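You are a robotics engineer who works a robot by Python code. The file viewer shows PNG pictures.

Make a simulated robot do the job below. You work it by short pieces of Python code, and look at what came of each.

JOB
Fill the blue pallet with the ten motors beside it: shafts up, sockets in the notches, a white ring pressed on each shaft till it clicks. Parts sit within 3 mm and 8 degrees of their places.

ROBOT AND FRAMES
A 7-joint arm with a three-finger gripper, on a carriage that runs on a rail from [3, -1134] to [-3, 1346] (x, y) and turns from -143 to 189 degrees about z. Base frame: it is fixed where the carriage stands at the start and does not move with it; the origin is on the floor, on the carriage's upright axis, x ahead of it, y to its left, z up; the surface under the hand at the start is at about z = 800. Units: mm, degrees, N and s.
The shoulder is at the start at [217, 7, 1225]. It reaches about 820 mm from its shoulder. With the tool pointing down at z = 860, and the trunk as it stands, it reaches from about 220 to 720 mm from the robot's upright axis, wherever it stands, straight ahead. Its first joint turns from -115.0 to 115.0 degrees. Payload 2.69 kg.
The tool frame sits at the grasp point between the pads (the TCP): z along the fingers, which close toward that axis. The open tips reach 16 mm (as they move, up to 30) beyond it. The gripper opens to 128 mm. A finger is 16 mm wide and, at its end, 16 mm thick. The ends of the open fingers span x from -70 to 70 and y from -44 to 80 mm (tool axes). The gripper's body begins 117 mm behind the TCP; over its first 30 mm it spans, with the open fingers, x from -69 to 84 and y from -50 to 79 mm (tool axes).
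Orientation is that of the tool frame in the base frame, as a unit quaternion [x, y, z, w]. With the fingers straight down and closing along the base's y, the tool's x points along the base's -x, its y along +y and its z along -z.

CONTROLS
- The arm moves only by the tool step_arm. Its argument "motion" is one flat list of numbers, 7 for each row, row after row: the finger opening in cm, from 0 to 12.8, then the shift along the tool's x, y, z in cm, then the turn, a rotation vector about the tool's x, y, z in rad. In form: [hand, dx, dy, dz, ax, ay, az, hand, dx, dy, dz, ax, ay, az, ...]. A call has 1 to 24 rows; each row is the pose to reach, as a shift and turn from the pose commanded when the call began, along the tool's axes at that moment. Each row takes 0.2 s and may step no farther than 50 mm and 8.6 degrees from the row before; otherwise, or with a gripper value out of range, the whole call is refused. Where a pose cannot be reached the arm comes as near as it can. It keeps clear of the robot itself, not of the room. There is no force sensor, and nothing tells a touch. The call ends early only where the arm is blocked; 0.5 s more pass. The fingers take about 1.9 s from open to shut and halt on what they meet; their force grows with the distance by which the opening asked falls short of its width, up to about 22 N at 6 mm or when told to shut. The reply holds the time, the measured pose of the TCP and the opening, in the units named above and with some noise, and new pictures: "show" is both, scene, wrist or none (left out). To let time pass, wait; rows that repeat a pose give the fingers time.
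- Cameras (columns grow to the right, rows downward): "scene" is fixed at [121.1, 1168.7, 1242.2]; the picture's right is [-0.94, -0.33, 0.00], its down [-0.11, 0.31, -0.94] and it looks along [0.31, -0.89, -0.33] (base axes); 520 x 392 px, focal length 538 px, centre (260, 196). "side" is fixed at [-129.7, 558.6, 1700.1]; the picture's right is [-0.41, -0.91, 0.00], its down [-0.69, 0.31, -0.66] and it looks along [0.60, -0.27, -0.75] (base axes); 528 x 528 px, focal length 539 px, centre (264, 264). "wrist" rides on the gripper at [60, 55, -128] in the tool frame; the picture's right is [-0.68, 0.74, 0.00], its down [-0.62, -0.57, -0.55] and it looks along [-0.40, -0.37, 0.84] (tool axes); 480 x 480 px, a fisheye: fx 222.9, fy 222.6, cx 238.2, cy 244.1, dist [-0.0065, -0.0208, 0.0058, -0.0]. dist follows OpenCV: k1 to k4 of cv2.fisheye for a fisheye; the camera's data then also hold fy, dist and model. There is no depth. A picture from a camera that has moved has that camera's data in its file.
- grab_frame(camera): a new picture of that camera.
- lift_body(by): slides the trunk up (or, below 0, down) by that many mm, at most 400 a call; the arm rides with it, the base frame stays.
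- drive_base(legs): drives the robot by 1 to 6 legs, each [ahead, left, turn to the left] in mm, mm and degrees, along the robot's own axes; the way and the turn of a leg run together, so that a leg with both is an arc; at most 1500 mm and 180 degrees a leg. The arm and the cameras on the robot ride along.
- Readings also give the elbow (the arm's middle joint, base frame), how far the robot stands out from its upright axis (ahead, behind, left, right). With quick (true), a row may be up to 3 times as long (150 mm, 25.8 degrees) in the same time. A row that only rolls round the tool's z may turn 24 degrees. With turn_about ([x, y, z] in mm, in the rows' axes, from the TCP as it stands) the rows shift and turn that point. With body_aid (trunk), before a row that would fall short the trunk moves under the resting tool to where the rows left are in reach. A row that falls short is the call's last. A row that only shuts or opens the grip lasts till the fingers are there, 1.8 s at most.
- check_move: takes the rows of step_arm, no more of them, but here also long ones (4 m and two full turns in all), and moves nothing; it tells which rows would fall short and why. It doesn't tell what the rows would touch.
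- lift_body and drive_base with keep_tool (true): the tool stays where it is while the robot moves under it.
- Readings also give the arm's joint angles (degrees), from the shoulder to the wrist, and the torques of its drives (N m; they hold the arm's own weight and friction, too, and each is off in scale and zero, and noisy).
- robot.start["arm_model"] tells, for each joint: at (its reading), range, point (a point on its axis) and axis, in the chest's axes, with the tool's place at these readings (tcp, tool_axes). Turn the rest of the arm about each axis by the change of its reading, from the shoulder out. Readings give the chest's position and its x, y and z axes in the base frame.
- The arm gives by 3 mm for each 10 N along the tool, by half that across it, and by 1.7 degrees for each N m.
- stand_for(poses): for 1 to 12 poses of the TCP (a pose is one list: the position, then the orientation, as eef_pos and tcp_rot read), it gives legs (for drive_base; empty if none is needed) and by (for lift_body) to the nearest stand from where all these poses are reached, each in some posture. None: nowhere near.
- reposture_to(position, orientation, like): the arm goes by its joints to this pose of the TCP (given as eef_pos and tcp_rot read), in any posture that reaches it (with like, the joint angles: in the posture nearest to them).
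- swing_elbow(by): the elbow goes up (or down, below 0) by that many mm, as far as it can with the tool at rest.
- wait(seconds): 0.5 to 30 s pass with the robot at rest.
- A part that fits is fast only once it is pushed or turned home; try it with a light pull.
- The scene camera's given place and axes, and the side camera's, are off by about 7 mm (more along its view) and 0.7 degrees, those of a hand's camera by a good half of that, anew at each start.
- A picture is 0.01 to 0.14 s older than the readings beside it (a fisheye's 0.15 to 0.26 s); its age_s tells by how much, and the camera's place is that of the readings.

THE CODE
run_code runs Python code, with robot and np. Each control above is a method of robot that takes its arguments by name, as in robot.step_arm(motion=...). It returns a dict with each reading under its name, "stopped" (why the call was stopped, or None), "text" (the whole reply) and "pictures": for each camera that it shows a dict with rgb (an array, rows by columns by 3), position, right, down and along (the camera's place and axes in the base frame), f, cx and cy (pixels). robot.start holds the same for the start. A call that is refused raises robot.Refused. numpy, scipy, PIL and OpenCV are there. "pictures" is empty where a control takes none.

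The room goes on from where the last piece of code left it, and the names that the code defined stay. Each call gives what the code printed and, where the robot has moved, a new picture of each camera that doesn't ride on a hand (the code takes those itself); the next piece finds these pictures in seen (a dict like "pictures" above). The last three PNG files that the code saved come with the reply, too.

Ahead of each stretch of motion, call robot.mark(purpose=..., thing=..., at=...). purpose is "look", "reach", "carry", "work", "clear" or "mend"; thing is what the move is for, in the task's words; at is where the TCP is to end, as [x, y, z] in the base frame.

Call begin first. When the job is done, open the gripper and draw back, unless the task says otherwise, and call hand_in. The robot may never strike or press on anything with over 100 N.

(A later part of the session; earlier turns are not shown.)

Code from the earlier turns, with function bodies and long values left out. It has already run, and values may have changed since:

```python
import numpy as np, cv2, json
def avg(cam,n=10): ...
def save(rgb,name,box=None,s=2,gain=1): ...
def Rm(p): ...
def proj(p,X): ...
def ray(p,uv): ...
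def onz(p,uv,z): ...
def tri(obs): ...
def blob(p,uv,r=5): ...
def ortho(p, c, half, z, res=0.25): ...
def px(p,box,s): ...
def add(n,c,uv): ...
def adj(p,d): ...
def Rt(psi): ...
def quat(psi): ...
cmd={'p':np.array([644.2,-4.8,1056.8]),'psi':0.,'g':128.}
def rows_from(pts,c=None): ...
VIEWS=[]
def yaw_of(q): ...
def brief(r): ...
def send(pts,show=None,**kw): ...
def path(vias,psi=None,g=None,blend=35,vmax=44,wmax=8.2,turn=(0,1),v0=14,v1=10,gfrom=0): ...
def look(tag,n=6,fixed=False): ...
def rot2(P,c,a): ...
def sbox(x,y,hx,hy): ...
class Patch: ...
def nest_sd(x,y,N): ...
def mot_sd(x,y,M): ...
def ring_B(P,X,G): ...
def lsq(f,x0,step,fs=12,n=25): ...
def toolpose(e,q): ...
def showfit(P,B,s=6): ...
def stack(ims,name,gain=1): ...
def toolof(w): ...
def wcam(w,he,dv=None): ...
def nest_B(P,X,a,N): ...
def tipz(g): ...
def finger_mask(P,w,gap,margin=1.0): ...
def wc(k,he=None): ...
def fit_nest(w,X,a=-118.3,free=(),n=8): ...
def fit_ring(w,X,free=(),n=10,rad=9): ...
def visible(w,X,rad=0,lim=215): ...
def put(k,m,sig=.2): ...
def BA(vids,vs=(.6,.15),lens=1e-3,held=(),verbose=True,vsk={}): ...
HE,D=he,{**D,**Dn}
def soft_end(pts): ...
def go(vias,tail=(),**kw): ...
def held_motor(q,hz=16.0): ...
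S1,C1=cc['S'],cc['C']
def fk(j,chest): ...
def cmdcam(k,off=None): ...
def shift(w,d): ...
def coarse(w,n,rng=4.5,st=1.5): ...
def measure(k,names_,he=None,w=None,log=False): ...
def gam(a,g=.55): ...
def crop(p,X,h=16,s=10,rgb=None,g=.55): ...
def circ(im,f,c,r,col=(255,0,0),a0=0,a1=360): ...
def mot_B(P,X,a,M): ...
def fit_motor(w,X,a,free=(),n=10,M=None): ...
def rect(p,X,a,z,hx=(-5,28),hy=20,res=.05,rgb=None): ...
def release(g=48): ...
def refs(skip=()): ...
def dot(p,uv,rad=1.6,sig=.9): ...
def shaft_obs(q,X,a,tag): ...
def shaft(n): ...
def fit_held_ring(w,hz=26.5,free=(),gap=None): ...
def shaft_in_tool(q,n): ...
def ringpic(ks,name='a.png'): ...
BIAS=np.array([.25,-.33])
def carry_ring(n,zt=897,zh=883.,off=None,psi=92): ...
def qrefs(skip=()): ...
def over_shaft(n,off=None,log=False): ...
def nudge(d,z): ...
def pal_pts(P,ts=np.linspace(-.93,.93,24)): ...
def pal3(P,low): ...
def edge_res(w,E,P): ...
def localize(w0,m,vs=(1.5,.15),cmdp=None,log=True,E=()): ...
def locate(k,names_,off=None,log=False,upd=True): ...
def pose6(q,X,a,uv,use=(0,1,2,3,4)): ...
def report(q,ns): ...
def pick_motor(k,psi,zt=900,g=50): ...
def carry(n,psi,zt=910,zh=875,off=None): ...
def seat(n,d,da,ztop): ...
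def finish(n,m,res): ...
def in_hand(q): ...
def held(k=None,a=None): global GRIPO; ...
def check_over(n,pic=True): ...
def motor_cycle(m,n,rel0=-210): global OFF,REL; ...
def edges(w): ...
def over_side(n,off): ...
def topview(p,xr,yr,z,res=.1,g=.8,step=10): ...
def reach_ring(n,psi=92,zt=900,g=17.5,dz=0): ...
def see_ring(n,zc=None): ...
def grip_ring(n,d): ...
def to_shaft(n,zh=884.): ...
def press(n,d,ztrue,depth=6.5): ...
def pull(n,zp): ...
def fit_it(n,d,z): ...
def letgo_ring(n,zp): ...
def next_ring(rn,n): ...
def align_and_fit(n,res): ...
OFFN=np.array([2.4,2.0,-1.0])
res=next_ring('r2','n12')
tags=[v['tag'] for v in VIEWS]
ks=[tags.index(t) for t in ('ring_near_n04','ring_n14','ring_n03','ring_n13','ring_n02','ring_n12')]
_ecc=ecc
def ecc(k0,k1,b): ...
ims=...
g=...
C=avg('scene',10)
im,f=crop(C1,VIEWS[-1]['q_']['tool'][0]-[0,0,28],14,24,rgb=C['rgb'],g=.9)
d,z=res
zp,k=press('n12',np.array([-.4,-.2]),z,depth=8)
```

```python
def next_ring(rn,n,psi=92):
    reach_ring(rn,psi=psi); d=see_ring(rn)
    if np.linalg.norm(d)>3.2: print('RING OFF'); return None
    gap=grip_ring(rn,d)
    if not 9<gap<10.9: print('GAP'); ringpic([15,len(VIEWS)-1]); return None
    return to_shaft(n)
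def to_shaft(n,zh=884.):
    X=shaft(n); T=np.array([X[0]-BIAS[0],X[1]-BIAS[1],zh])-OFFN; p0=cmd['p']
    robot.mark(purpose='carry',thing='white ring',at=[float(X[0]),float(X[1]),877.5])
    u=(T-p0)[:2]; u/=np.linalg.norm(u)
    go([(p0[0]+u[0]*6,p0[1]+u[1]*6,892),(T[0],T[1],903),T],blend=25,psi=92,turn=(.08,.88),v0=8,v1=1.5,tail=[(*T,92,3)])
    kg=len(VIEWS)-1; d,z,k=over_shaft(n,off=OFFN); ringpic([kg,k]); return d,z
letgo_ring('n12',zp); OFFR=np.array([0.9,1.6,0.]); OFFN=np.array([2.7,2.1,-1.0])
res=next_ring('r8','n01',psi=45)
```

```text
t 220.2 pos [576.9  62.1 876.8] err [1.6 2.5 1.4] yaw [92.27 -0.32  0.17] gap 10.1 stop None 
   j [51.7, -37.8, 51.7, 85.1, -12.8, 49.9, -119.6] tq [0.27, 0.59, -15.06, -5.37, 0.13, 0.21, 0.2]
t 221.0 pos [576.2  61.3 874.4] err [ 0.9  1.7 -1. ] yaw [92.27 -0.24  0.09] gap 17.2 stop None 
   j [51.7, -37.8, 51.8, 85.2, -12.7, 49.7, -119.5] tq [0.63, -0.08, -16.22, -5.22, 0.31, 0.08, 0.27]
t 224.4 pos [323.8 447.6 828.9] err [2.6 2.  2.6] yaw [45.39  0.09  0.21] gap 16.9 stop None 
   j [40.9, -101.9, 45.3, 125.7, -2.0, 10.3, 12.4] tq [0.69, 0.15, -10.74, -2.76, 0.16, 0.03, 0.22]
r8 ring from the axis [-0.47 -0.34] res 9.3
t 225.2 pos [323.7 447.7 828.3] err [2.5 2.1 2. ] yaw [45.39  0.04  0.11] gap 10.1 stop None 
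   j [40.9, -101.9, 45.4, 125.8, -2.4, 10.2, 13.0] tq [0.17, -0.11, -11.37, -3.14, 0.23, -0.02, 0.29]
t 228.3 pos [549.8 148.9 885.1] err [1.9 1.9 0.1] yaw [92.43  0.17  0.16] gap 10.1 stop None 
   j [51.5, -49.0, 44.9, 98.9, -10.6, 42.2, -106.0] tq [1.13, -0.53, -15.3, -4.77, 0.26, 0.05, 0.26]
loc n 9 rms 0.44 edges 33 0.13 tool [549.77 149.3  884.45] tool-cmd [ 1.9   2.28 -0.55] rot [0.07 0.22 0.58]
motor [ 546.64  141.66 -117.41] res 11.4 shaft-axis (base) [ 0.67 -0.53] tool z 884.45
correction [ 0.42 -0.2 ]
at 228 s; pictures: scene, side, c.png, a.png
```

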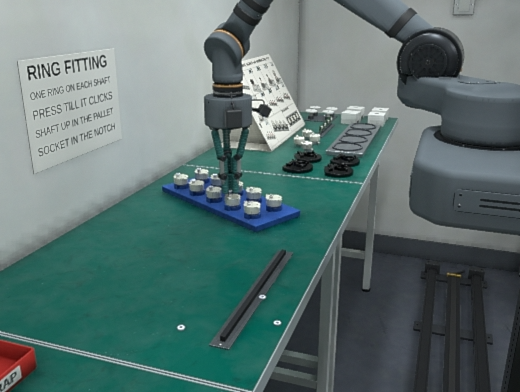

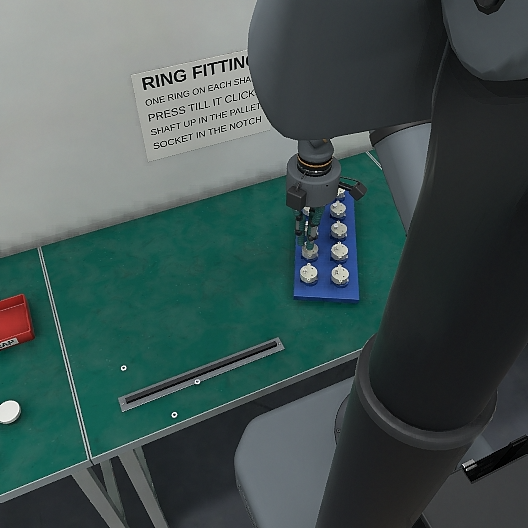

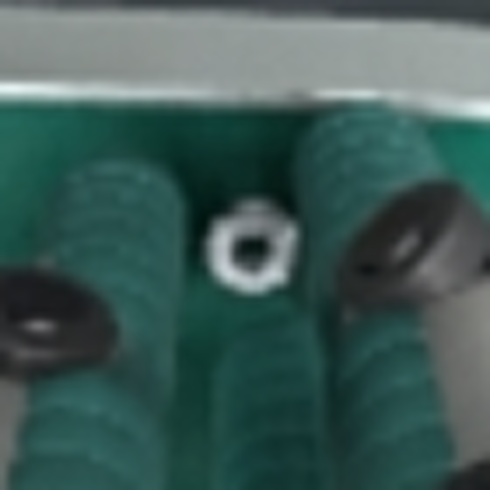

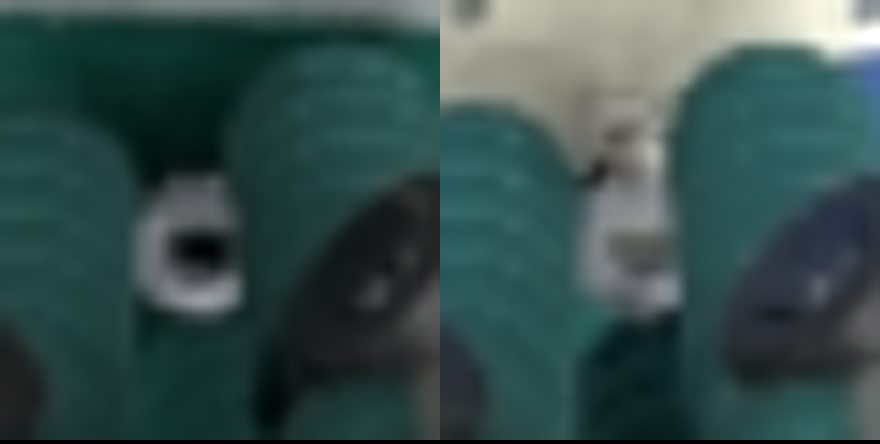

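```python
def fit_it(n,d,z):
    zp,k=press(n,d,z,depth=7.3)
    if zp<878.0: return pull(n,zp),zp
    print('HIGH'); ringpic([21,k]); return False,zp
ok,zp=align_and_fit('n01',res); print(ok)
```

```text
t 230.0 pos [549.5 148.5 873.7] err [1.3 1.6 3.1] yaw [92.27 -0.32  0.17] gap 10.1 stop None 
   j [51.7, -49.3, 46.3, 99.1, -10.0, 39.8, -105.1] tq [0.81, -0.41, -10.3, -3.54, 0.31, -0.12, 0.27]
loc n 9 rms 0.11 edges 30 0.15 tool [550.41 149.2  874.87] tool-cmd [2.24 2.32 4.32] rot [ 0.06 -0.06  0.43]
motor [ 547.22  141.74 -119.23] res 10.6 shaft-axis (base) [ 0.71 -0.46] tool z 874.87
t 231.1 pos [549.7 148.7 879.1] err [ 1.5  1.8 -0.1] yaw [92.27 -0.16  0.17] gap 10.1 stop None 
   j [51.5, -49.2, 45.6, 99.3, -10.2, 40.6, -105.4] tq [0.61, -0.03, -15.1, -5.25, 0.25, 0.05, 0.19]
loc n 9 rms 0.1 edges 31 0.13 tool [550.35 149.43 877.53] tool-cmd [ 2.18  2.55 -1.64] rot [ 0.01 -0.07  0.43]
tool rose 2.7 motor shift in picture [-0.24  0.17] (a motor left behind would shift by -1.5 px)
True
at 231 s; pictures: scene, side, a.png, b.png
```

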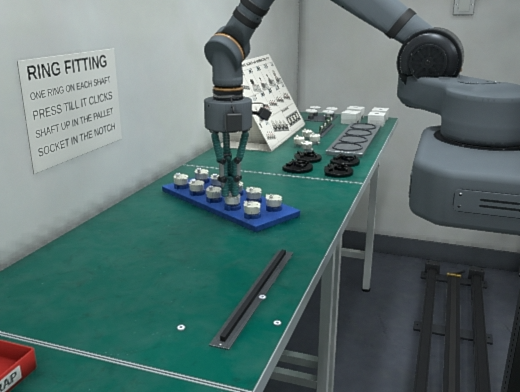

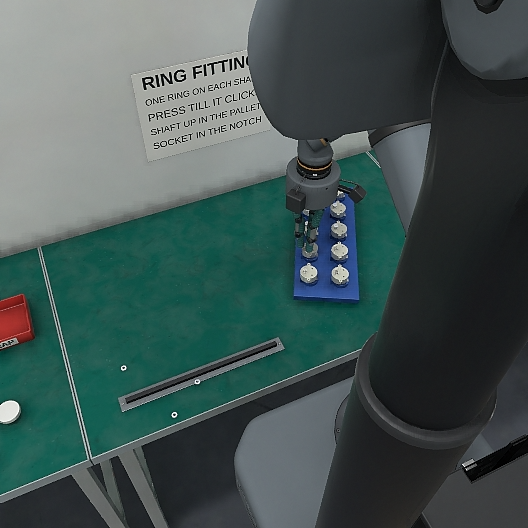

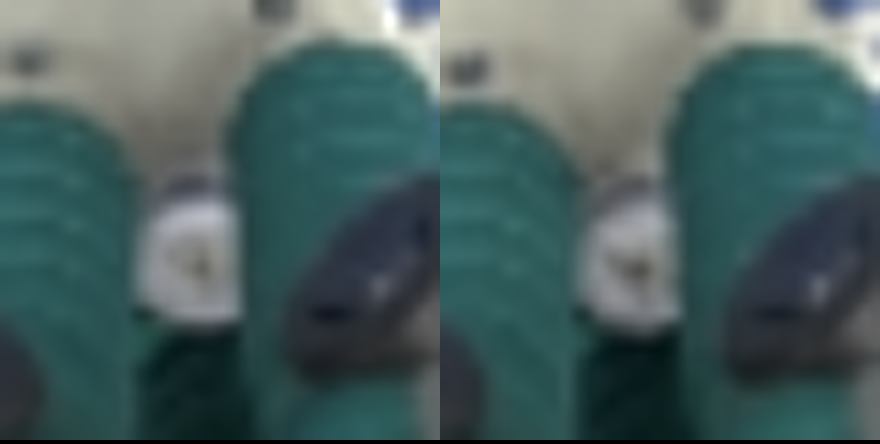

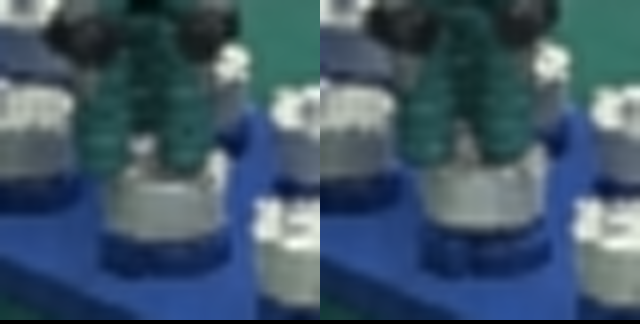

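```python
letgo_ring('n01',zp); OFFR=np.array([1.2,1.7,0.]); OFFN=np.array([2.5,2.2,-1.0])
res=next_ring('r9','n11',psi=45)
tags=[v['tag'] for v in VIEWS]; ims=[]
for t,g in (('at_r9',828.3),('grip_r9',827.4),('at_r8',828.3),('at_r1',828.3),('at_r2',840),('at_r7',828.3)):
    kk=tags.index(t); qq=cmdcam(kk,np.array([OFFR[0],OFFR[1],g-VIEWS[kk]['cmd'][2]])); ims.append(crop(qq,D['r4'],12,10,g=.9)[0])
stack([np.concatenate(ims,1)],'b.png')
```

```text
t 231.9 pos [550.5 149.2 876.1] err [2.3 2.3 1. ] yaw [92.27 -0.16  0.17] gap 10.1 stop None 
   j [51.6, -49.1, 46.1, 99.2, -10.0, 40.1, -105.4] tq [1.29, 0.12, -14.78, -4.62, 0.06, -0.03, 0.19]
t 232.5 pos [550.  148.1 873. ] err [ 1.8  1.2 -2.1] yaw [92.27  0.    0.16] gap 17.3 stop None 
   j [51.6, -49.2, 46.2, 99.2, -10.0, 39.9, -105.3] tq [0.73, 0.08, -15.25, -5.09, 0.22, 0.17, 0.21]
t 236.0 pos [319.  522.9 829.7] err [-0.9  1.7  3.4] yaw [45.03  0.   -0.  ] gap 17.3 stop None 
   j [28.5, -96.8, 47.1, 116.7, -4.7, 18.7, 18.7] tq [0.36, 0.6, -11.82, -4.18, 0.29, -0.23, 0.2]
r9 ring from the axis [1.44 0.9 ] res 9.2
t 236.8 pos [319.6 523.1 828.6] err [-0.3  1.9  2.3] yaw [44.92  0.   -0.  ] gap 10.4 stop None 
   j [28.4, -96.8, 47.2, 116.6, -4.7, 18.7, 18.8] tq [0.72, -0.06, -12.29, -3.17, 0.19, 0.14, 0.29]
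t 240.7 pos [518.8  92.4 884.3] err [ 0.9  1.9 -0.7] yaw [92.11 -0.09 -0.24] gap 10.0 stop None 
   j [60.0, -51.2, 44.3, 101.5, -10.5, 39.7, -110.8] tq [0.81, 0.29, -15.09, -4.72, 0.19, 0.23, 0.23]
loc n 7 rms 0.14 edges 36 0.55 tool [519.86  92.02 882.46] tool-cmd [ 1.98  1.51 -2.54] rot [ 0.02 -0.01  0.3 ]
motor [ 517.04   85.44 -117.43] res 11.5 shaft-axis (base) [0.88 0.56] tool z 882.46
correction [0.63 0.89]
at 241 s; pictures: scene, side, c.png, a.png, b.png
```

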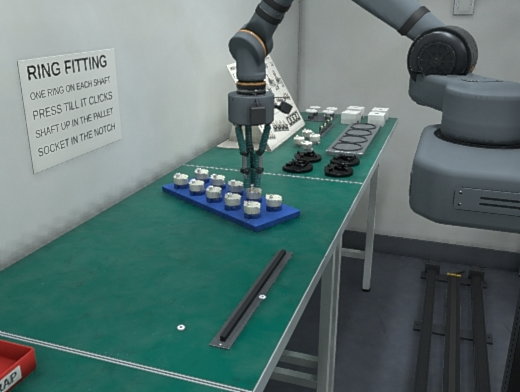

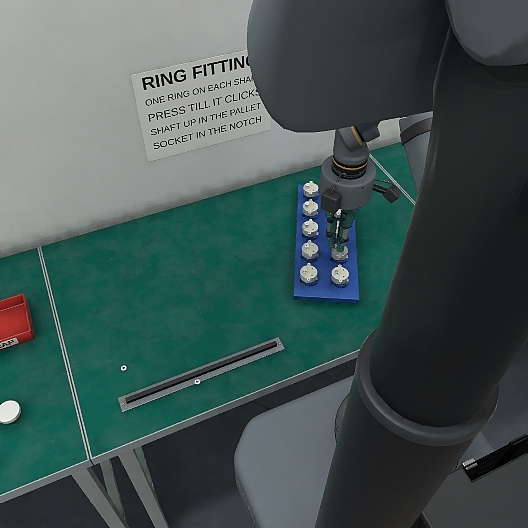

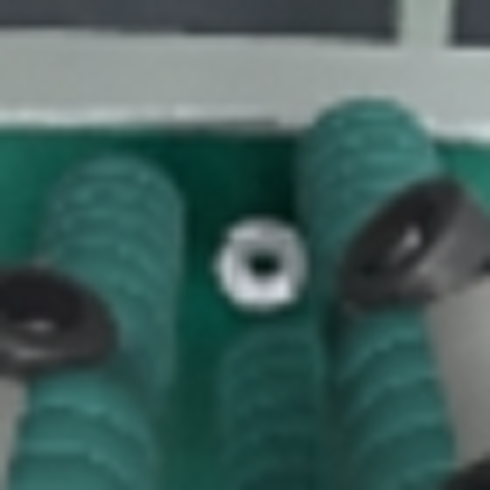

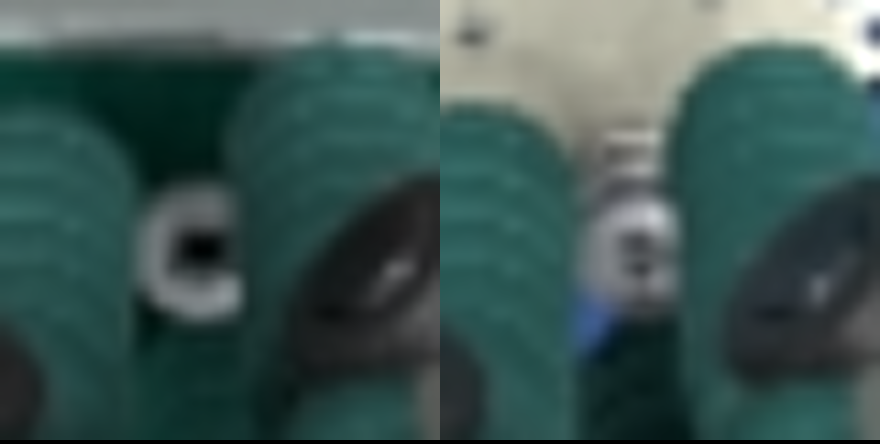

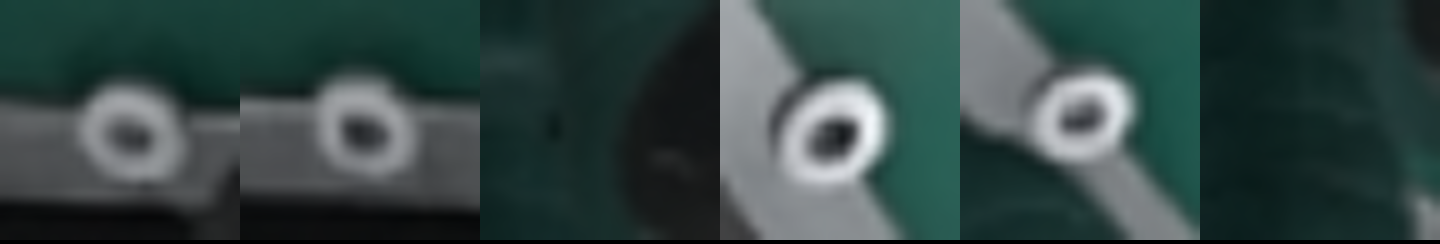

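```python
def align_and_fit(n,res):
    d,z=res
    for i in range(2):
        if np.linalg.norm(d)<.75: break
        o=z-cmd['p'][2]; nudge(d*.75,min(cmd['p'][2],881.8-o)); d,z,k=over_shaft(n,off=OFFN)
    if np.linalg.norm(d)>.9: print('NOT ALIGNED'); return False,None
    return fit_it(n,d*.6,z)
ok,zp=align_and_fit('n11',res); print(ok)
```

```text
t 241.4 pos [520.2  92.9 884.2] err [ 1.8  1.7 -0.1] yaw [92.11 -0.09 -0.24] gap 10.0 stop None 
   j [59.9, -51.3, 44.3, 101.4, -10.5, 39.7, -110.7] tq [0.46, -0.02, -14.37, -4.98, 0.24, 0.16, 0.2]
loc n 7 rms 0.11 edges 36 0.53 tool [520.42  93.07 883.26] tool-cmd [ 2.07  1.89 -1.08] rot [-0.01  0.    0.25]
motor [ 517.16   85.4  -117.63] res 13.0 shaft-axis (base) [ 0.48 -0.53] tool z 883.26
correction [ 0.23 -0.2 ]
t 243.1 pos [521.1  93.1 876. ] err [2.6 2.  4.9] yaw [91.94 -0.24 -0.08] gap 10.0 stop None 
   j [59.8, -51.2, 45.8, 101.2, -10.1, 38.1, -110.2] tq [0.34, -0.12, -10.38, -3.82, 0.35, -0.14, 0.22]
loc n 7 rms 0.13 edges 35 0.64 tool [521.24  92.9  875.07] tool-cmd [2.75 1.84 3.99] rot [-0.1  -0.12  0.22]
motor [ 517.47   86.11 -117.33] res 10.2 shaft-axis (base) [-0.12  0.41] tool z 875.07
t 244.2 pos [520.2  93.2 878.8] err [ 1.7  2.1 -0.6] yaw [92.11 -0.   -0.16] gap 10.0 stop None 
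   j [59.7, -51.0, 45.2, 101.4, -10.3, 38.8, -110.5] tq [0.73, -0.09, -14.81, -5.23, 0.27, 0.2, 0.22]
loc n 7 rms 0.11 edges 35 0.58 tool [521.16  92.78 877.5 ] tool-cmd [ 2.67  1.73 -1.87] rot [-0.01  0.02  0.25]
tool rose 2.4 motor shift in picture [-0.08  0.55] (a motor left behind would shift by -1.3 px)
True
at 244 s; pictures: scene, side, a.png, b.png
```

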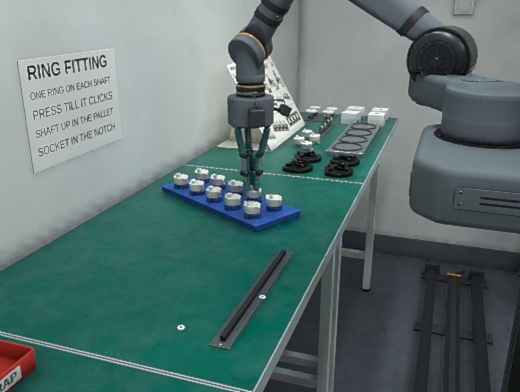

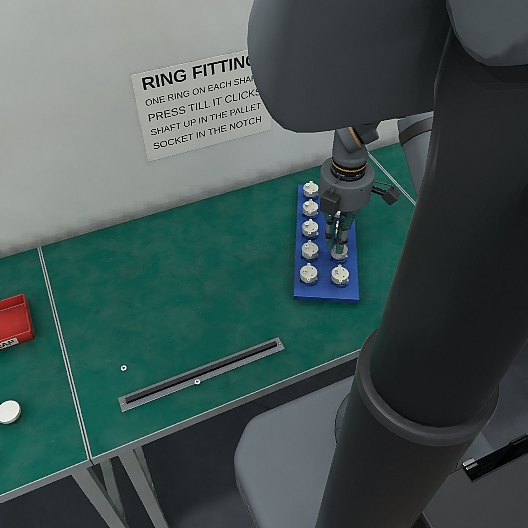

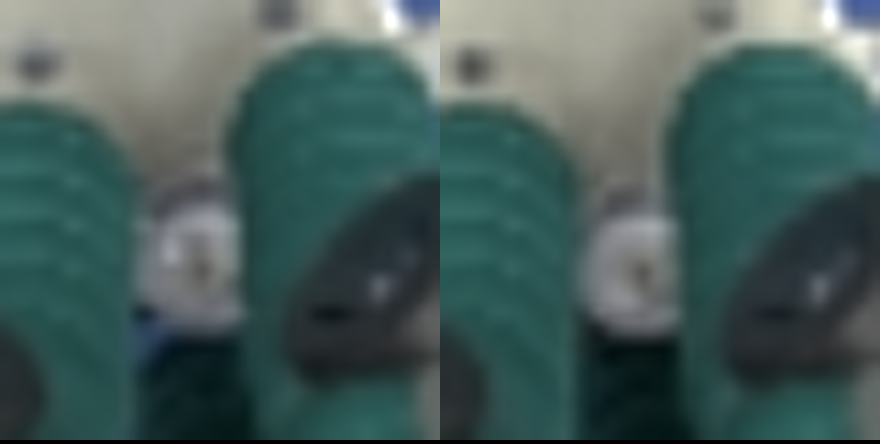

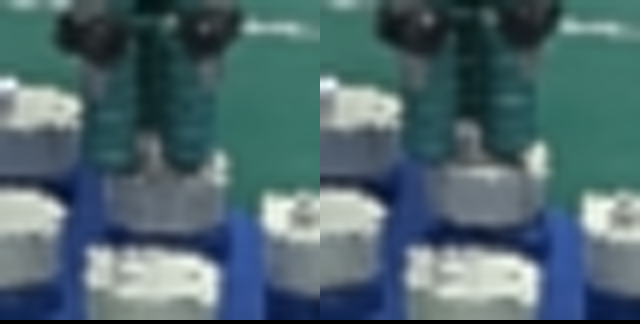

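```python
letgo_ring('n11',zp); OFFR=np.array([0.3,1.5,0.]); OFFN=np.array([2.1,1.7,-1.3])
res=next_ring('r0','n00')
```

```text
t 245.8 pos [520.9  92.9 874.7] err [ 2.4  1.8 -0.6] yaw [92.11 -0.09 -0.24] gap 10.0 stop None 
   j [59.7, -51.0, 45.7, 101.3, -10.1, 38.3, -110.4] tq [0.83, 0.6, -13.73, -5.0, 0.19, 0.12, 0.19]
t 246.6 pos [521.   93.8 874.4] err [ 2.5  2.7 -0.9] yaw [92.11 -0.09 -0.24] gap 17.4 stop None 
   j [59.7, -51.0, 45.8, 101.3, -10.0, 38.1, -110.3] tq [0.76, 0.12, -15.12, -4.66, 0.22, 0.1, 0.26]
t 250.3 pos [450.2 581.7 828.6] err [1.2 2.1 2.3] yaw [92.11 -0.08  0.08] gap 17.4 stop None 
   j [15.1, -69.5, 56.0, 91.8, -9.6, 37.2, -47.2] tq [-0.45, 0.21, -13.04, -4.67, 0.44, -0.09, 0.2]
r0 ring from the axis [-0.42 -0.44] res 6.3
t 251.1 pos [449.3 581.6 827.7] err [0.3 2.  1.4] yaw [92.11  0.   -0.  ] gap 10.0 stop None 
   j [15.1, -69.5, 56.1, 91.9, -9.5, 37.2, -47.2] tq [1.61, 0.25, -13.98, -4.24, 0.21, -0.01, 0.23]
t 254.4 pos [491.6 181.5 885. ] err [ 1.1  1.1 -0.3] yaw [92.11  0.   -0.  ] gap 10.0 stop None 
   j [57.0, -61.3, 39.2, 113.2, -8.2, 31.9, -95.9] tq [0.75, -0.23, -13.84, -4.53, 0.27, 0.2, 0.21]
loc n 7 rms 0.31 edges 29 0.07 tool [492.22 181.9  883.83] tool-cmd [ 1.76  1.46 -1.47] rot [-0.08  0.03  0.23]
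motor [ 488.94  174.2  -118.13] res 12.6 shaft-axis (base) [ 0.53 -0.56] tool z 883.83
correction [ 0.28 -0.23]
at 254 s; pictures: scene, side, c.png, a.png
```

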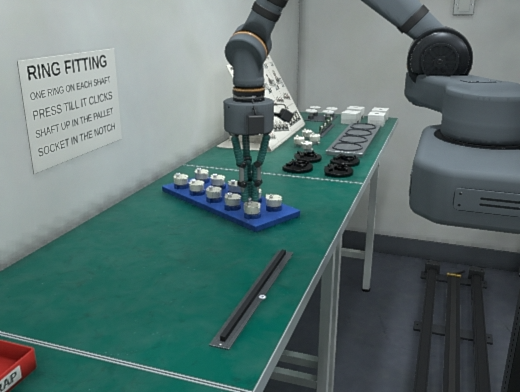

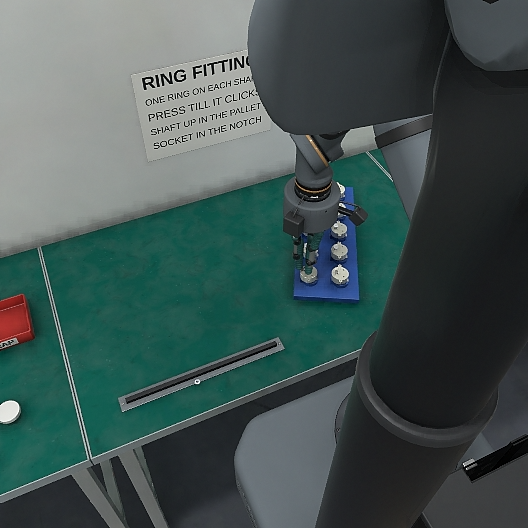

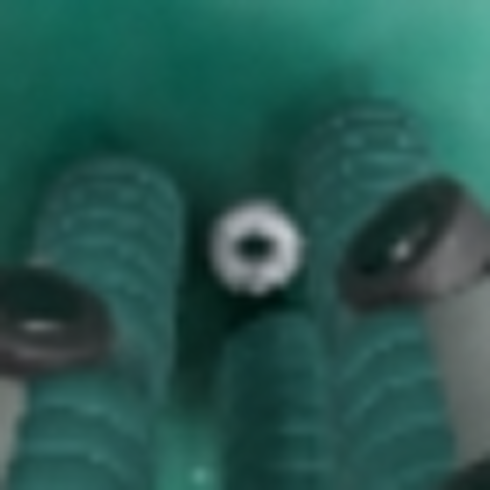

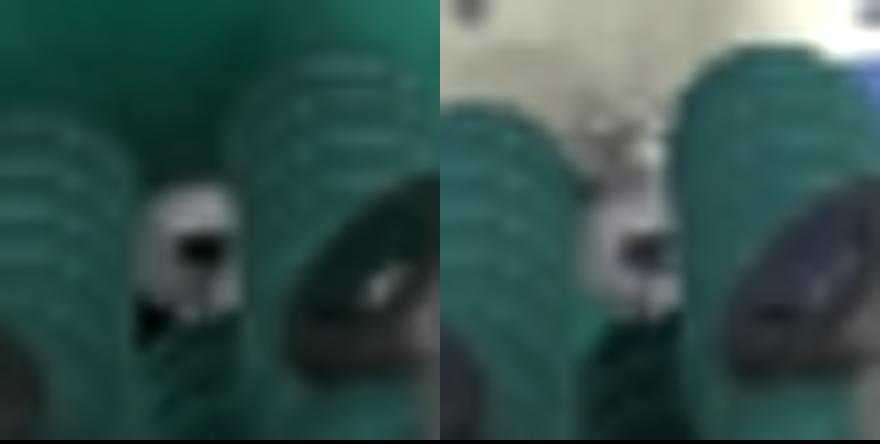

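```python
ok,zp=align_and_fit('n00',res); print(ok)
```

```text
t 256.1 pos [492.4 182.2 878. ] err [1.8 1.9 6.5] yaw [91.94 -0.16  0.  ] gap 10.0 stop None 
   j [57.0, -61.2, 40.8, 112.9, -7.8, 30.2, -95.5] tq [0.41, -0.05, -8.43, -3.33, 0.32, -0.12, 0.26]
loc n 7 rms 0.13 edges 28 0.08 tool [493.06 181.29 876.04] tool-cmd [2.44 0.98 4.56] rot [-0.05 -0.08  0.13]
motor [ 489.2   174.47 -117.14] res 10.7 shaft-axis (base) [-0.23  0.36] tool z 876.04
t 257.2 pos [491.  181.1 878.5] err [ 0.4  0.8 -1.8] yaw [92.11  0.   -0.  ] gap 10.0 stop None 
   j [56.9, -61.0, 40.2, 113.1, -7.9, 30.9, -95.8] tq [0.27, 0.27, -13.31, -4.73, 0.14, 0.26, 0.27]
loc n 7 rms 0.11 edges 28 0.04 tool [492.31 180.83 878.81] tool-cmd [ 1.68  0.52 -1.52] rot [-0.03  0.05  0.19]
tool rose 2.8 motor shift in picture [-0.27  0.18] (a motor left behind would shift by -1.5 px)
True
at 257 s; pictures: scene, side, a.png, b.png
```

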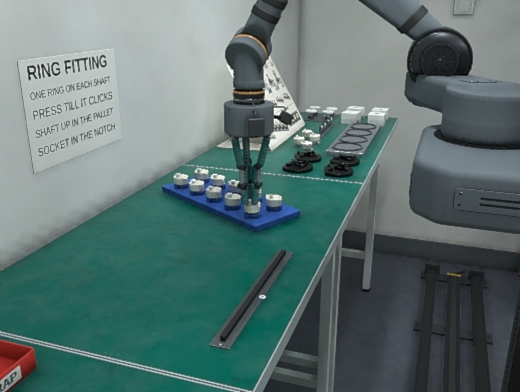

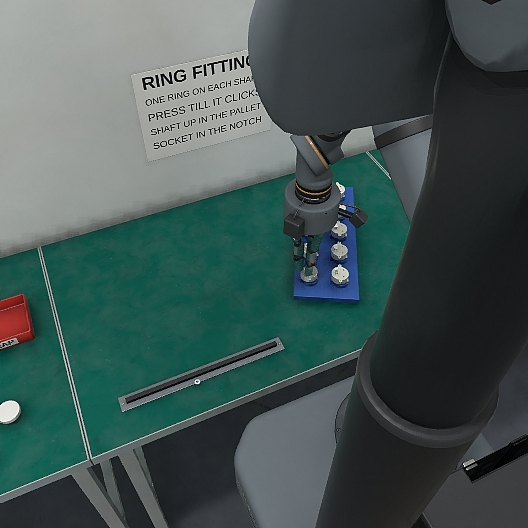

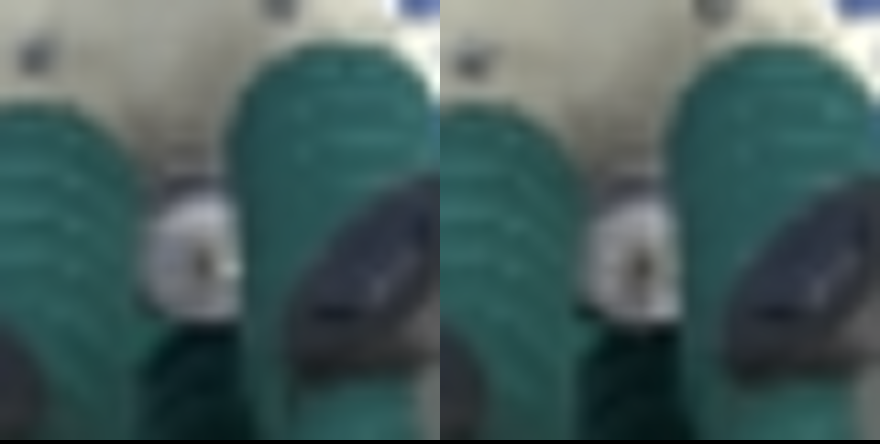

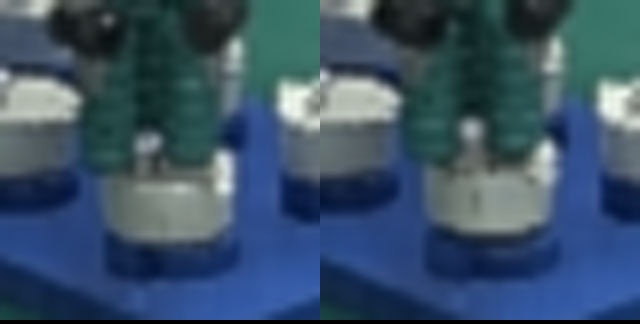

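```python
def tring_B(P,X,tx,ty):
    n=np.array([np.tan(np.radians(tx)),np.tan(np.radians(ty)),1.]); n/=np.linalg.norm(n)
    def sd(h):
        c=X-n*h; t=((c-P.o)@n)/(P.d@n); r=np.linalg.norm(P.o+P.d*t[...,None]-c,axis=-1); return np.maximum(r-5.15,2.3-r),r
    s1,r1=sd(0); top=P.cov(s1); sil=P.cov(np.min([sd(h)[0] for h in (0,.7,1.4,2)],0)); one=np.ones(P.xx.shape); r0=sd(2)[1]
    fl=P.cov(X[0]+P.fx-P.at(802.3)[...,0])*(1-sil); ao=np.exp(-np.abs(r0-5)/1.5)
    return [one,P.xx,P.yy]+[P.dn(b) for b in (top,np.clip(sil-top,0,1),(1-sil)*(r1<3.5),(1-sil)*ao,fl,fl*ao)]
tags=[v['tag'] for v in VIEWS]; outs=[]; cams4=[]
for t,g in (('at_r9',828.3),('grip_r9',827.4),('at_r1',828.3),('at_r2',840),('at_r0',828.3),('scene',0)):
    if t=='scene': qq=dict(C1); qq['rgb']=avg('scene',10)['rgb']
    else: kk=tags.index(t); qq=cmdcam(kk,np.array([.9,1.7,g-VIEWS[kk]['cmd'][2]]))
    X=D['r4'].copy(); P=Patch(qq,X,8.5,ss=4)
    def f(x): P.fx=x[4]; return P.solve(tring_B(P,np.array([x[0],x[1],X[2]]),x[2],x[3]))
    s=min([lsq(f,[X[0]+a,X[1],t0,0,.3],[.1,.1,1,1,.1],n=20) for t0 in (0,-25) for a in (-1,1)],key=lambda s:s.cost); f(s.x)
    print(t,s.x,s.fun.std().round(1)); outs.append(showfit(P,tring_B(P,np.array([*s.x[:2],X[2]]),*s.x[2:4]),9))
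stack(outs,'a.png',1.3)
```

```text
at_r9 [365.38 465.29  -4.27  -3.25  -1.76] 5.5
grip_r9 [365.43 464.76  -6.56  -4.28  -2.41] 7.0
at_r1 [365.15 464.89  -1.89  -0.89  -0.41] 9.3
at_r2 [363.26 463.55   2.2   -2.87  -1.09] 15.3
at_r0 [363.44 464.53  -3.79   2.07   0.07] 11.2
scene [364.38 464.68  -3.92   2.4   -0.02] 7.7
at 257 s; pictures: a.png
```

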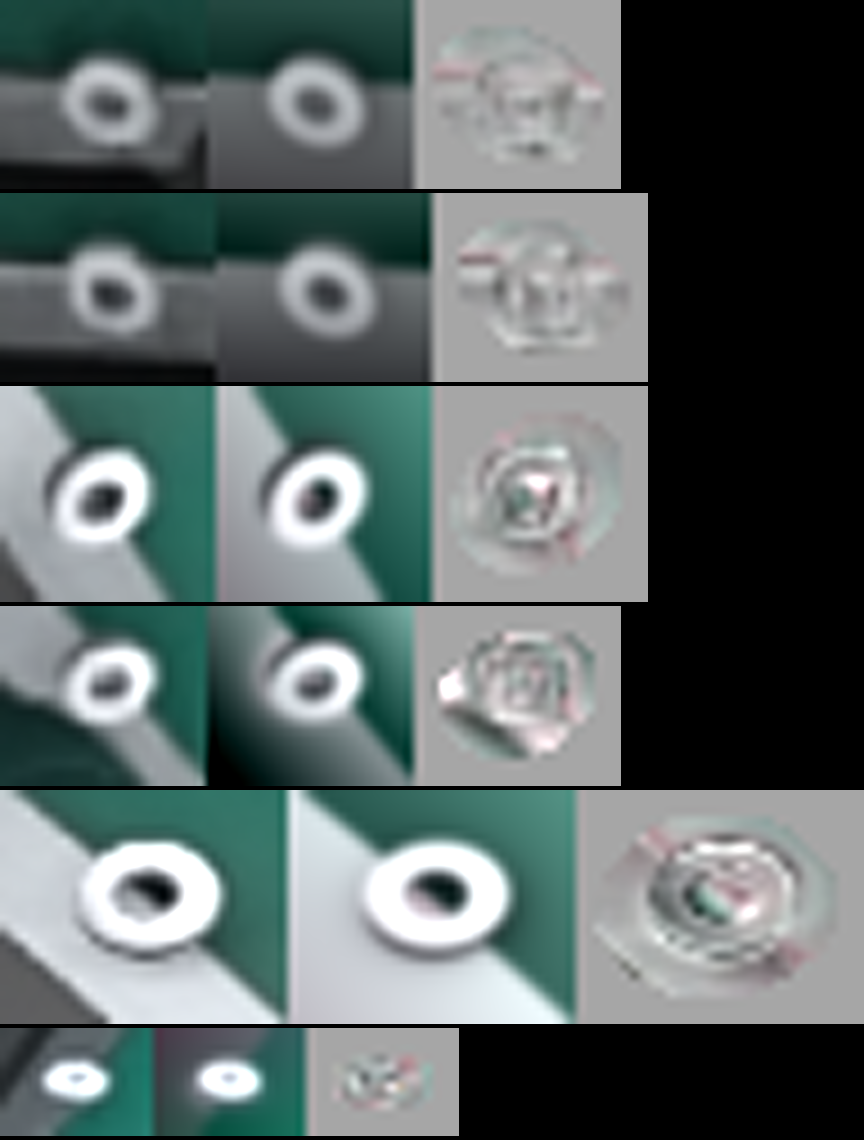

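```python
letgo_ring('n00',zp); OFFR=np.array([1.0,1.7,-.4])
X=D['r4']; AX=7.2
T=np.array([X[0]-AX,X[1],842.5])-OFFR; p0=cmd['p']
robot.mark(purpose='reach',thing='white ring',at=[float(X[0]-AX),float(X[1]),831.])
r=go([(p0[0],p0[1],902),(T[0],T[1],885),T],psi=89.8,g=19,blend=22,v1=1.5,gfrom=40,tail=[(*T,89.8,19)])
v=look('over_r4',10); k=len(VIEWS)-1; q=cmdcam(k,OFFR)
def see_r4(q,X):
    P=Patch(q,X,8,ss=4); P.zmin=X[2]; P.mask&=~finger_mask(P,q,q['gap']-1,.3)
    def f(x): P.fx=x[2]; return P.solve(tring_B(P,np.array([x[0],x[1],X[2]]),0,0))
    s=min([lsq(f,[X[0]+a,X[1]+b,0],.1,n=15) for a in (-1.2,1.2) for b in (-1.2,1.2)],key=lambda s:s.cost); f(s.x)
    d=s.x[:2]-q['tool'][0][:2]; print('ring',s.x,'from axis',d,'res',s.fun.std().round(1)); return d
d=see_r4(q,D['r4'])
stack([np.concatenate([topview(q,(336,394),(437,493),z,.09) for z in (803.,810.8)],1)],'a.png')
```

```text
t 257.8 pos [492.7 180.8 875.6] err [ 2.1  0.5 -0.6] yaw [91.94  0.   -0.  ] gap 10.0 stop None 
   j [56.8, -60.9, 40.7, 112.9, -7.8, 30.6, -95.7] tq [-0.21, 0.13, -12.19, -4.4, 0.22, -0.08, 0.27]
t 258.4 pos [493.2 182.1 876.4] err [2.6 1.8 0.2] yaw [91.94  0.   -0.  ] gap 17.4 stop None 
   j [56.9, -61.0, 40.9, 113.0, -7.8, 30.3, -95.6] tq [1.11, 0.01, -13.84, -4.28, 0.24, 0.12, 0.19]
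t 261.1 pos [357.  464.3 841.9] err [ 0.8  1.2 -1. ] yaw [89.84  0.08  0.08] gap 19.3 stop None 
   j [35.2, -92.8, 43.6, 122.0, -3.6, 16.7, -37.1] tq [1.14, -0.25, -13.45, -3.19, 0.39, 0.07, 0.14]
ring [366.22 465.7   -1.7 ] from axis [8.99 0.93] res 6.5
at 261 s; pictures: scene, side, a.png
```

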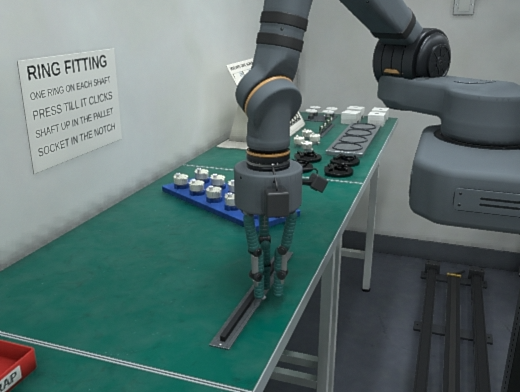

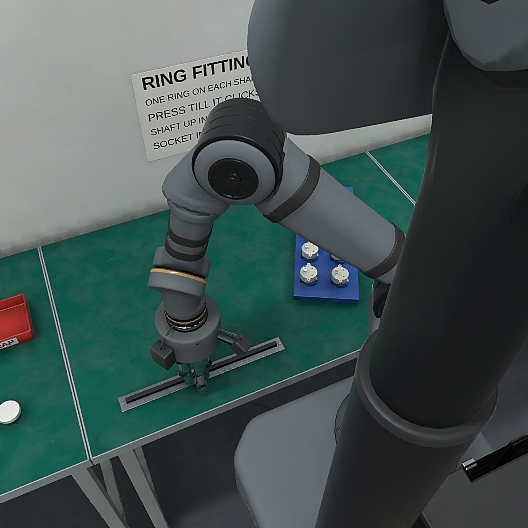

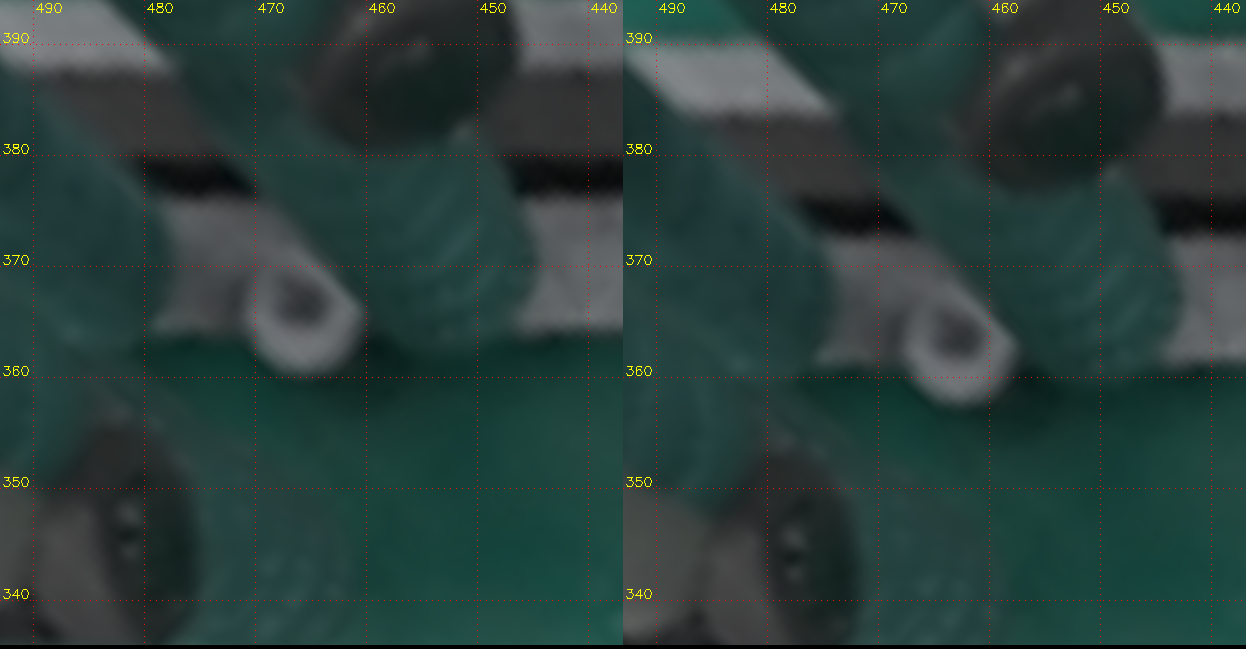

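```python
print(cmd)
print(D['r4'],D['r5'])
w=robot.grab_frame(camera='wrist')
from PIL import Image
Image.fromarray(w['pictures']['wrist']['rgb']).resize((960,960),Image.LANCZOS).save('w.png')
```

```text
{'p': array([356.23, 463.06, 842.9 ]), 'psi': 89.8, 'g': 19}
[364.43 464.76 804.09] [328.95 243.96 800.94]
at 261 s; pictures: w.png
```

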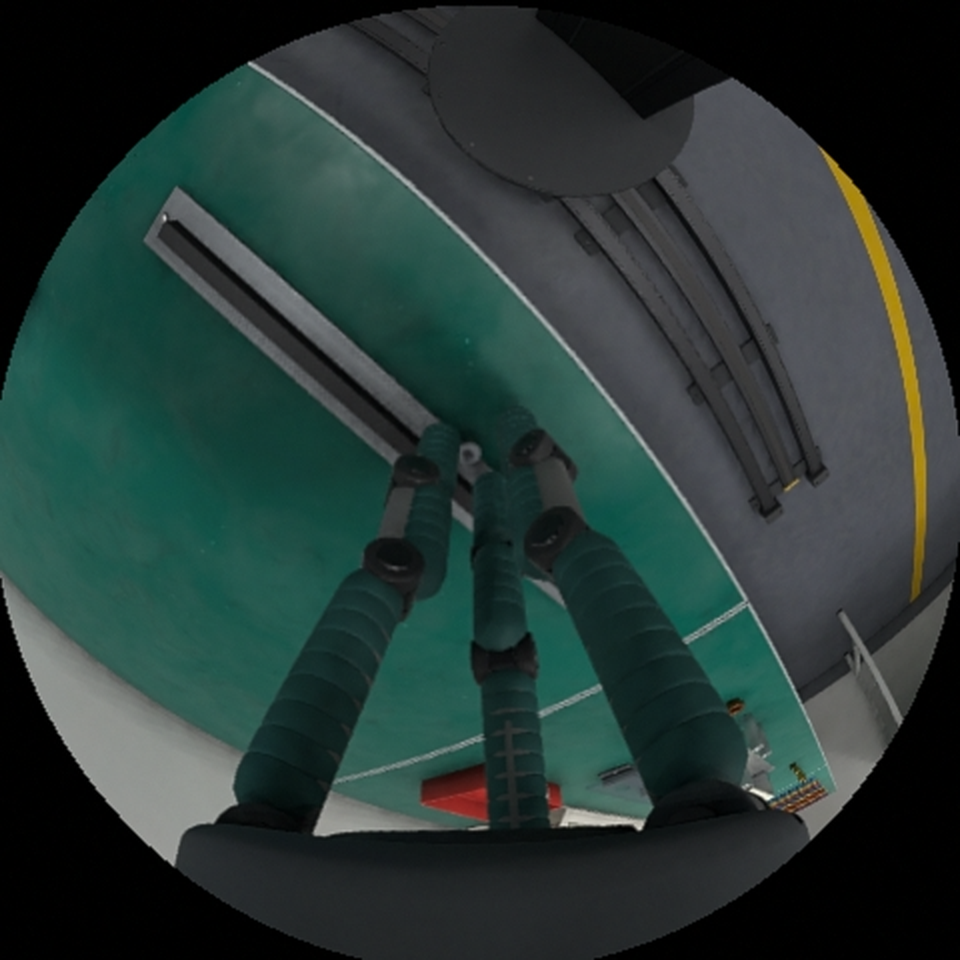

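```python
T=np.array([357.2,463.75,830.6])
robot.mark(purpose='reach',thing='white ring',at=[float(T[0]+1),float(T[1]+1.7),float(T[2])])
p0=cmd['p'].copy()
pts=[(T[0]-.4,T[1]-.2,838.5,89.8,19),(T[0],T[1],834.5,89.8,19),(T[0],T[1],832,89.8,19),(*T,89.8,19),(*T,89.8,19)]
r=send(pts)
v=look('r4_down',8,True); k=len(VIEWS)-1
for oz in (-.4,.9):
    d=see_r4(cmdcam(k,np.array([OFFR[0],OFFR[1],oz])),D['r4']+[1.8,.9,0])
save(v['w']['rgb'],'c.png',(195,180,285,270),9,1.8)
print(r['text'])
```

```text
t 262.2 pos [356.9 465.1 831.3] err [-0.3  1.4  0.7] yaw [89.84 -0.08  0.08] gap 18.7 stop None 
   j [35.1, -92.5, 45.7, 121.2, -3.6, 15.2, -36.4] tq [0.36, 0.08, -12.1, -3.25, 0.15, 0.1, 0.27]
ring [364.29 465.03   3.16] from axis [ 6.09 -0.42] res 6.6
ring [364.78 465.59   3.23] from axis [6.58 0.14] res 6.6
time: 262.2
eef_pos: [356.9, 465.1, 831.3]
tcp_rot: [-0.706, 0.708, 0.0, 0.001]
finger_gap: 18.7
joint angles: [35.1, -92.5, 45.7, 121.2, -3.6, 15.2, -36.4]
joint torques: [0.36, 0.08, -12.1, -3.25, 0.15, 0.1, 0.27]
elbow: [308.8, 390.2, 1330.6]
joints allow a turn about the tool's z of: [220.0, -300.0]
trunk travel left (down, up): [-771.0, 219.0]
robot x, y, heading: [-2.5, 284.6, 0.2]
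stands out: [418.0, 218.0, 1268.0, 1633.0]
chest position: [-2.2, 287.1, 1155.6]
chest axes: [[1.0, 0.0001, 0.0005], [-0.0001, 1.0, 0.0002], [-0.0005, -0.0002, 1.0]]
at 262 s; pictures: scene, side, c.png
```

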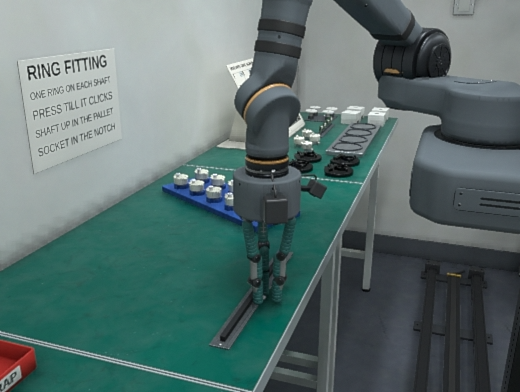

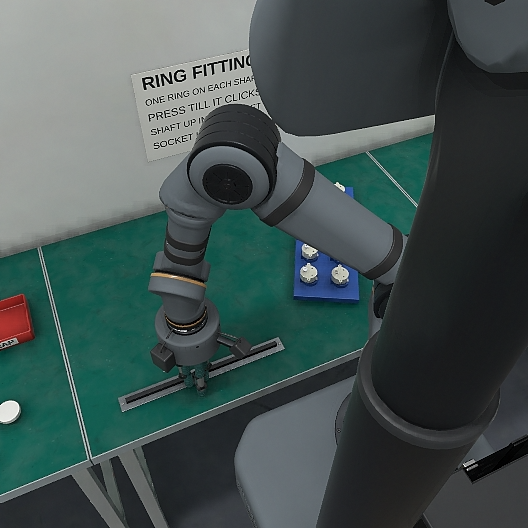

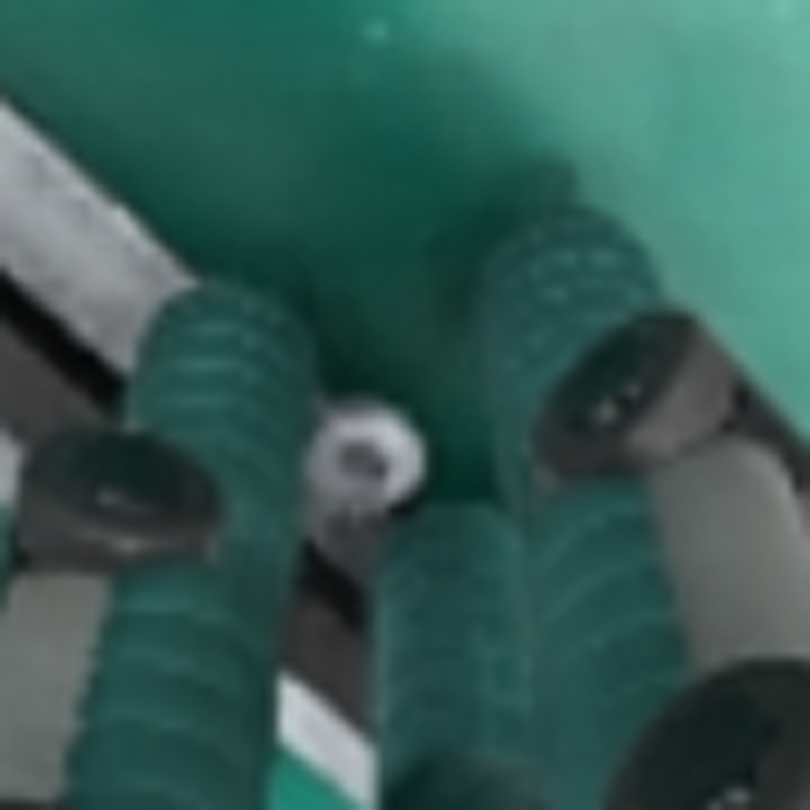

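```python
T=cmd['p'].copy()
r=send([(*T,89.8,10.5)])
v=look('r4_pinch',8); k=len(VIEWS)-1
for oz in (-.4,.9):
    d=see_r4(cmdcam(k,np.array([OFFR[0],OFFR[1],oz])),D['r4']+[0,.5,0])
save(v['w']['rgb'],'c.png',(205,190,275,260),11,1.8)
```

```text
t 262.8 pos [358.6 463.7 832.3] err [ 1.4 -0.1  1.7] yaw [89.84 -0.08 -0.08] gap 13.2 stop None 
   j [35.2, -92.6, 45.7, 121.3, -4.0, 15.0, -35.9] tq [0.23, 0.34, -11.84, -3.57, 0.33, 0.21, 0.18]
ring [363.64 464.43  -1.01] from axis [ 5.44 -1.02] res 7.3
ring [364.07 464.85  -0.96] from axis [ 5.87 -0.6 ] res 7.8
at 263 s; pictures: scene, side, c.png
```

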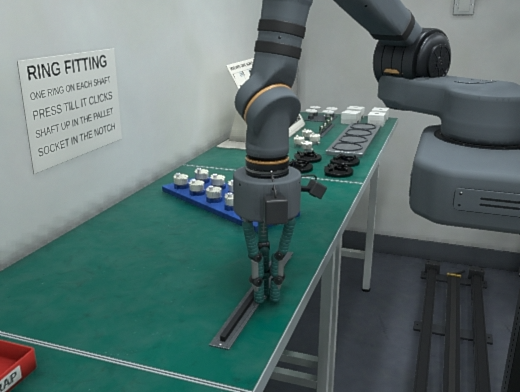

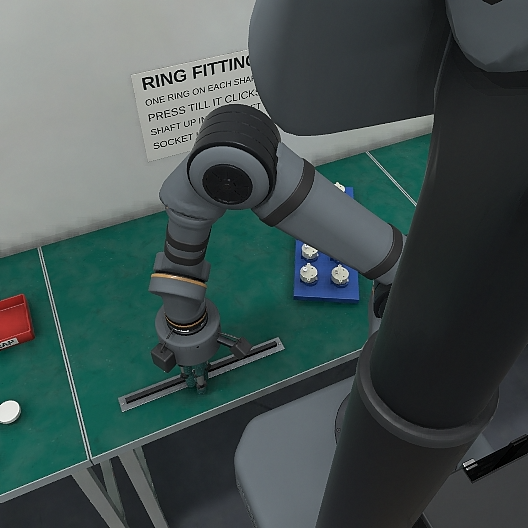

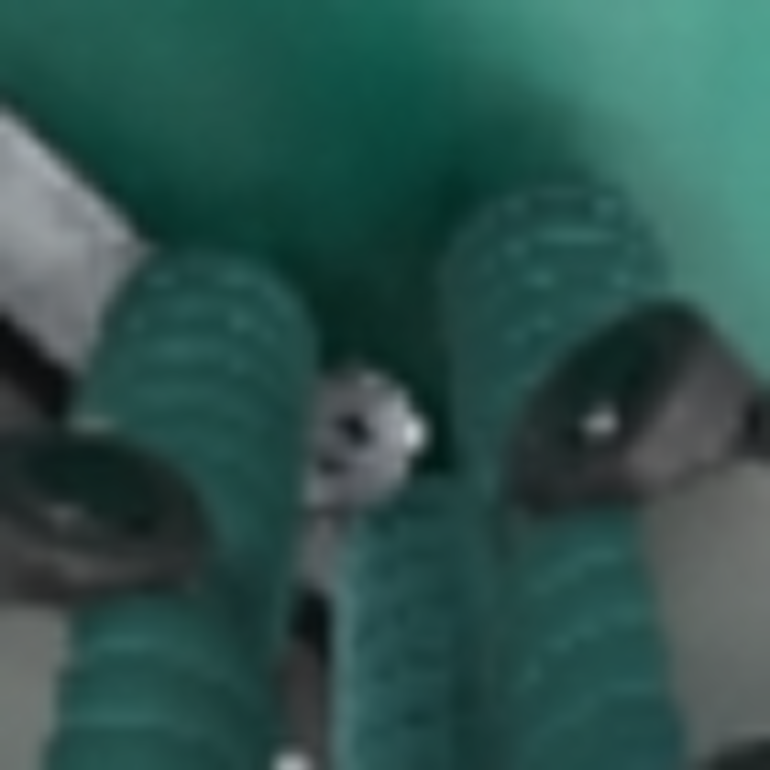

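```python
T=cmd['p'].copy()
robot.mark(purpose='carry',thing='white ring',at=[float(T[0]-18),float(T[1]+1.7),829.])
pts=[(T[0],T[1],833.5,89.8,10.5),(T[0]-1,T[1],836.5,89.8,10.5),(T[0]-7,T[1],837.5,89.8,10.5),(T[0]-15,T[1],836,89.8,10.5),(T[0]-19,T[1],833,89.8,10.5),(T[0]-19,T[1],832,89.8,10.5),(T[0]-19,T[1],832,89.8,10.5)]
r=send(pts)
v=look('r4_moved',8); k=len(VIEWS)-1
q=cmdcam(k,np.array([OFFR[0],OFFR[1],-.4]))
d=see_r4(q,np.array([cmd['p'][0]+1+5.8,cmd['p'][1]+1.7-.6,804.09]))
stack([np.concatenate([cv2.resize(np.asarray(VIEWS[kk]['w']['rgb'][195:255,210:270],np.float32),None,fx=9,fy=9,interpolation=cv2.INTER_CUBIC)*1.7 for kk in (k-1,k)],1)],'a.png')
```

```text
t 264.4 pos [339.5 464.  832.2] err [1.3 0.2 0.2] yaw [89.84  0.   -0.  ] gap 13.2 stop None 
   j [35.4, -95.8, 45.0, 123.6, -3.3, 13.1, -32.8] tq [0.44, 0.37, -12.8, -3.5, 0.36, 0.11, 0.19]
ring [344.91 464.97  -1.1 ] from axis [ 5.71 -0.48] res 8.9
at 264 s; pictures: scene, side, a.png
```

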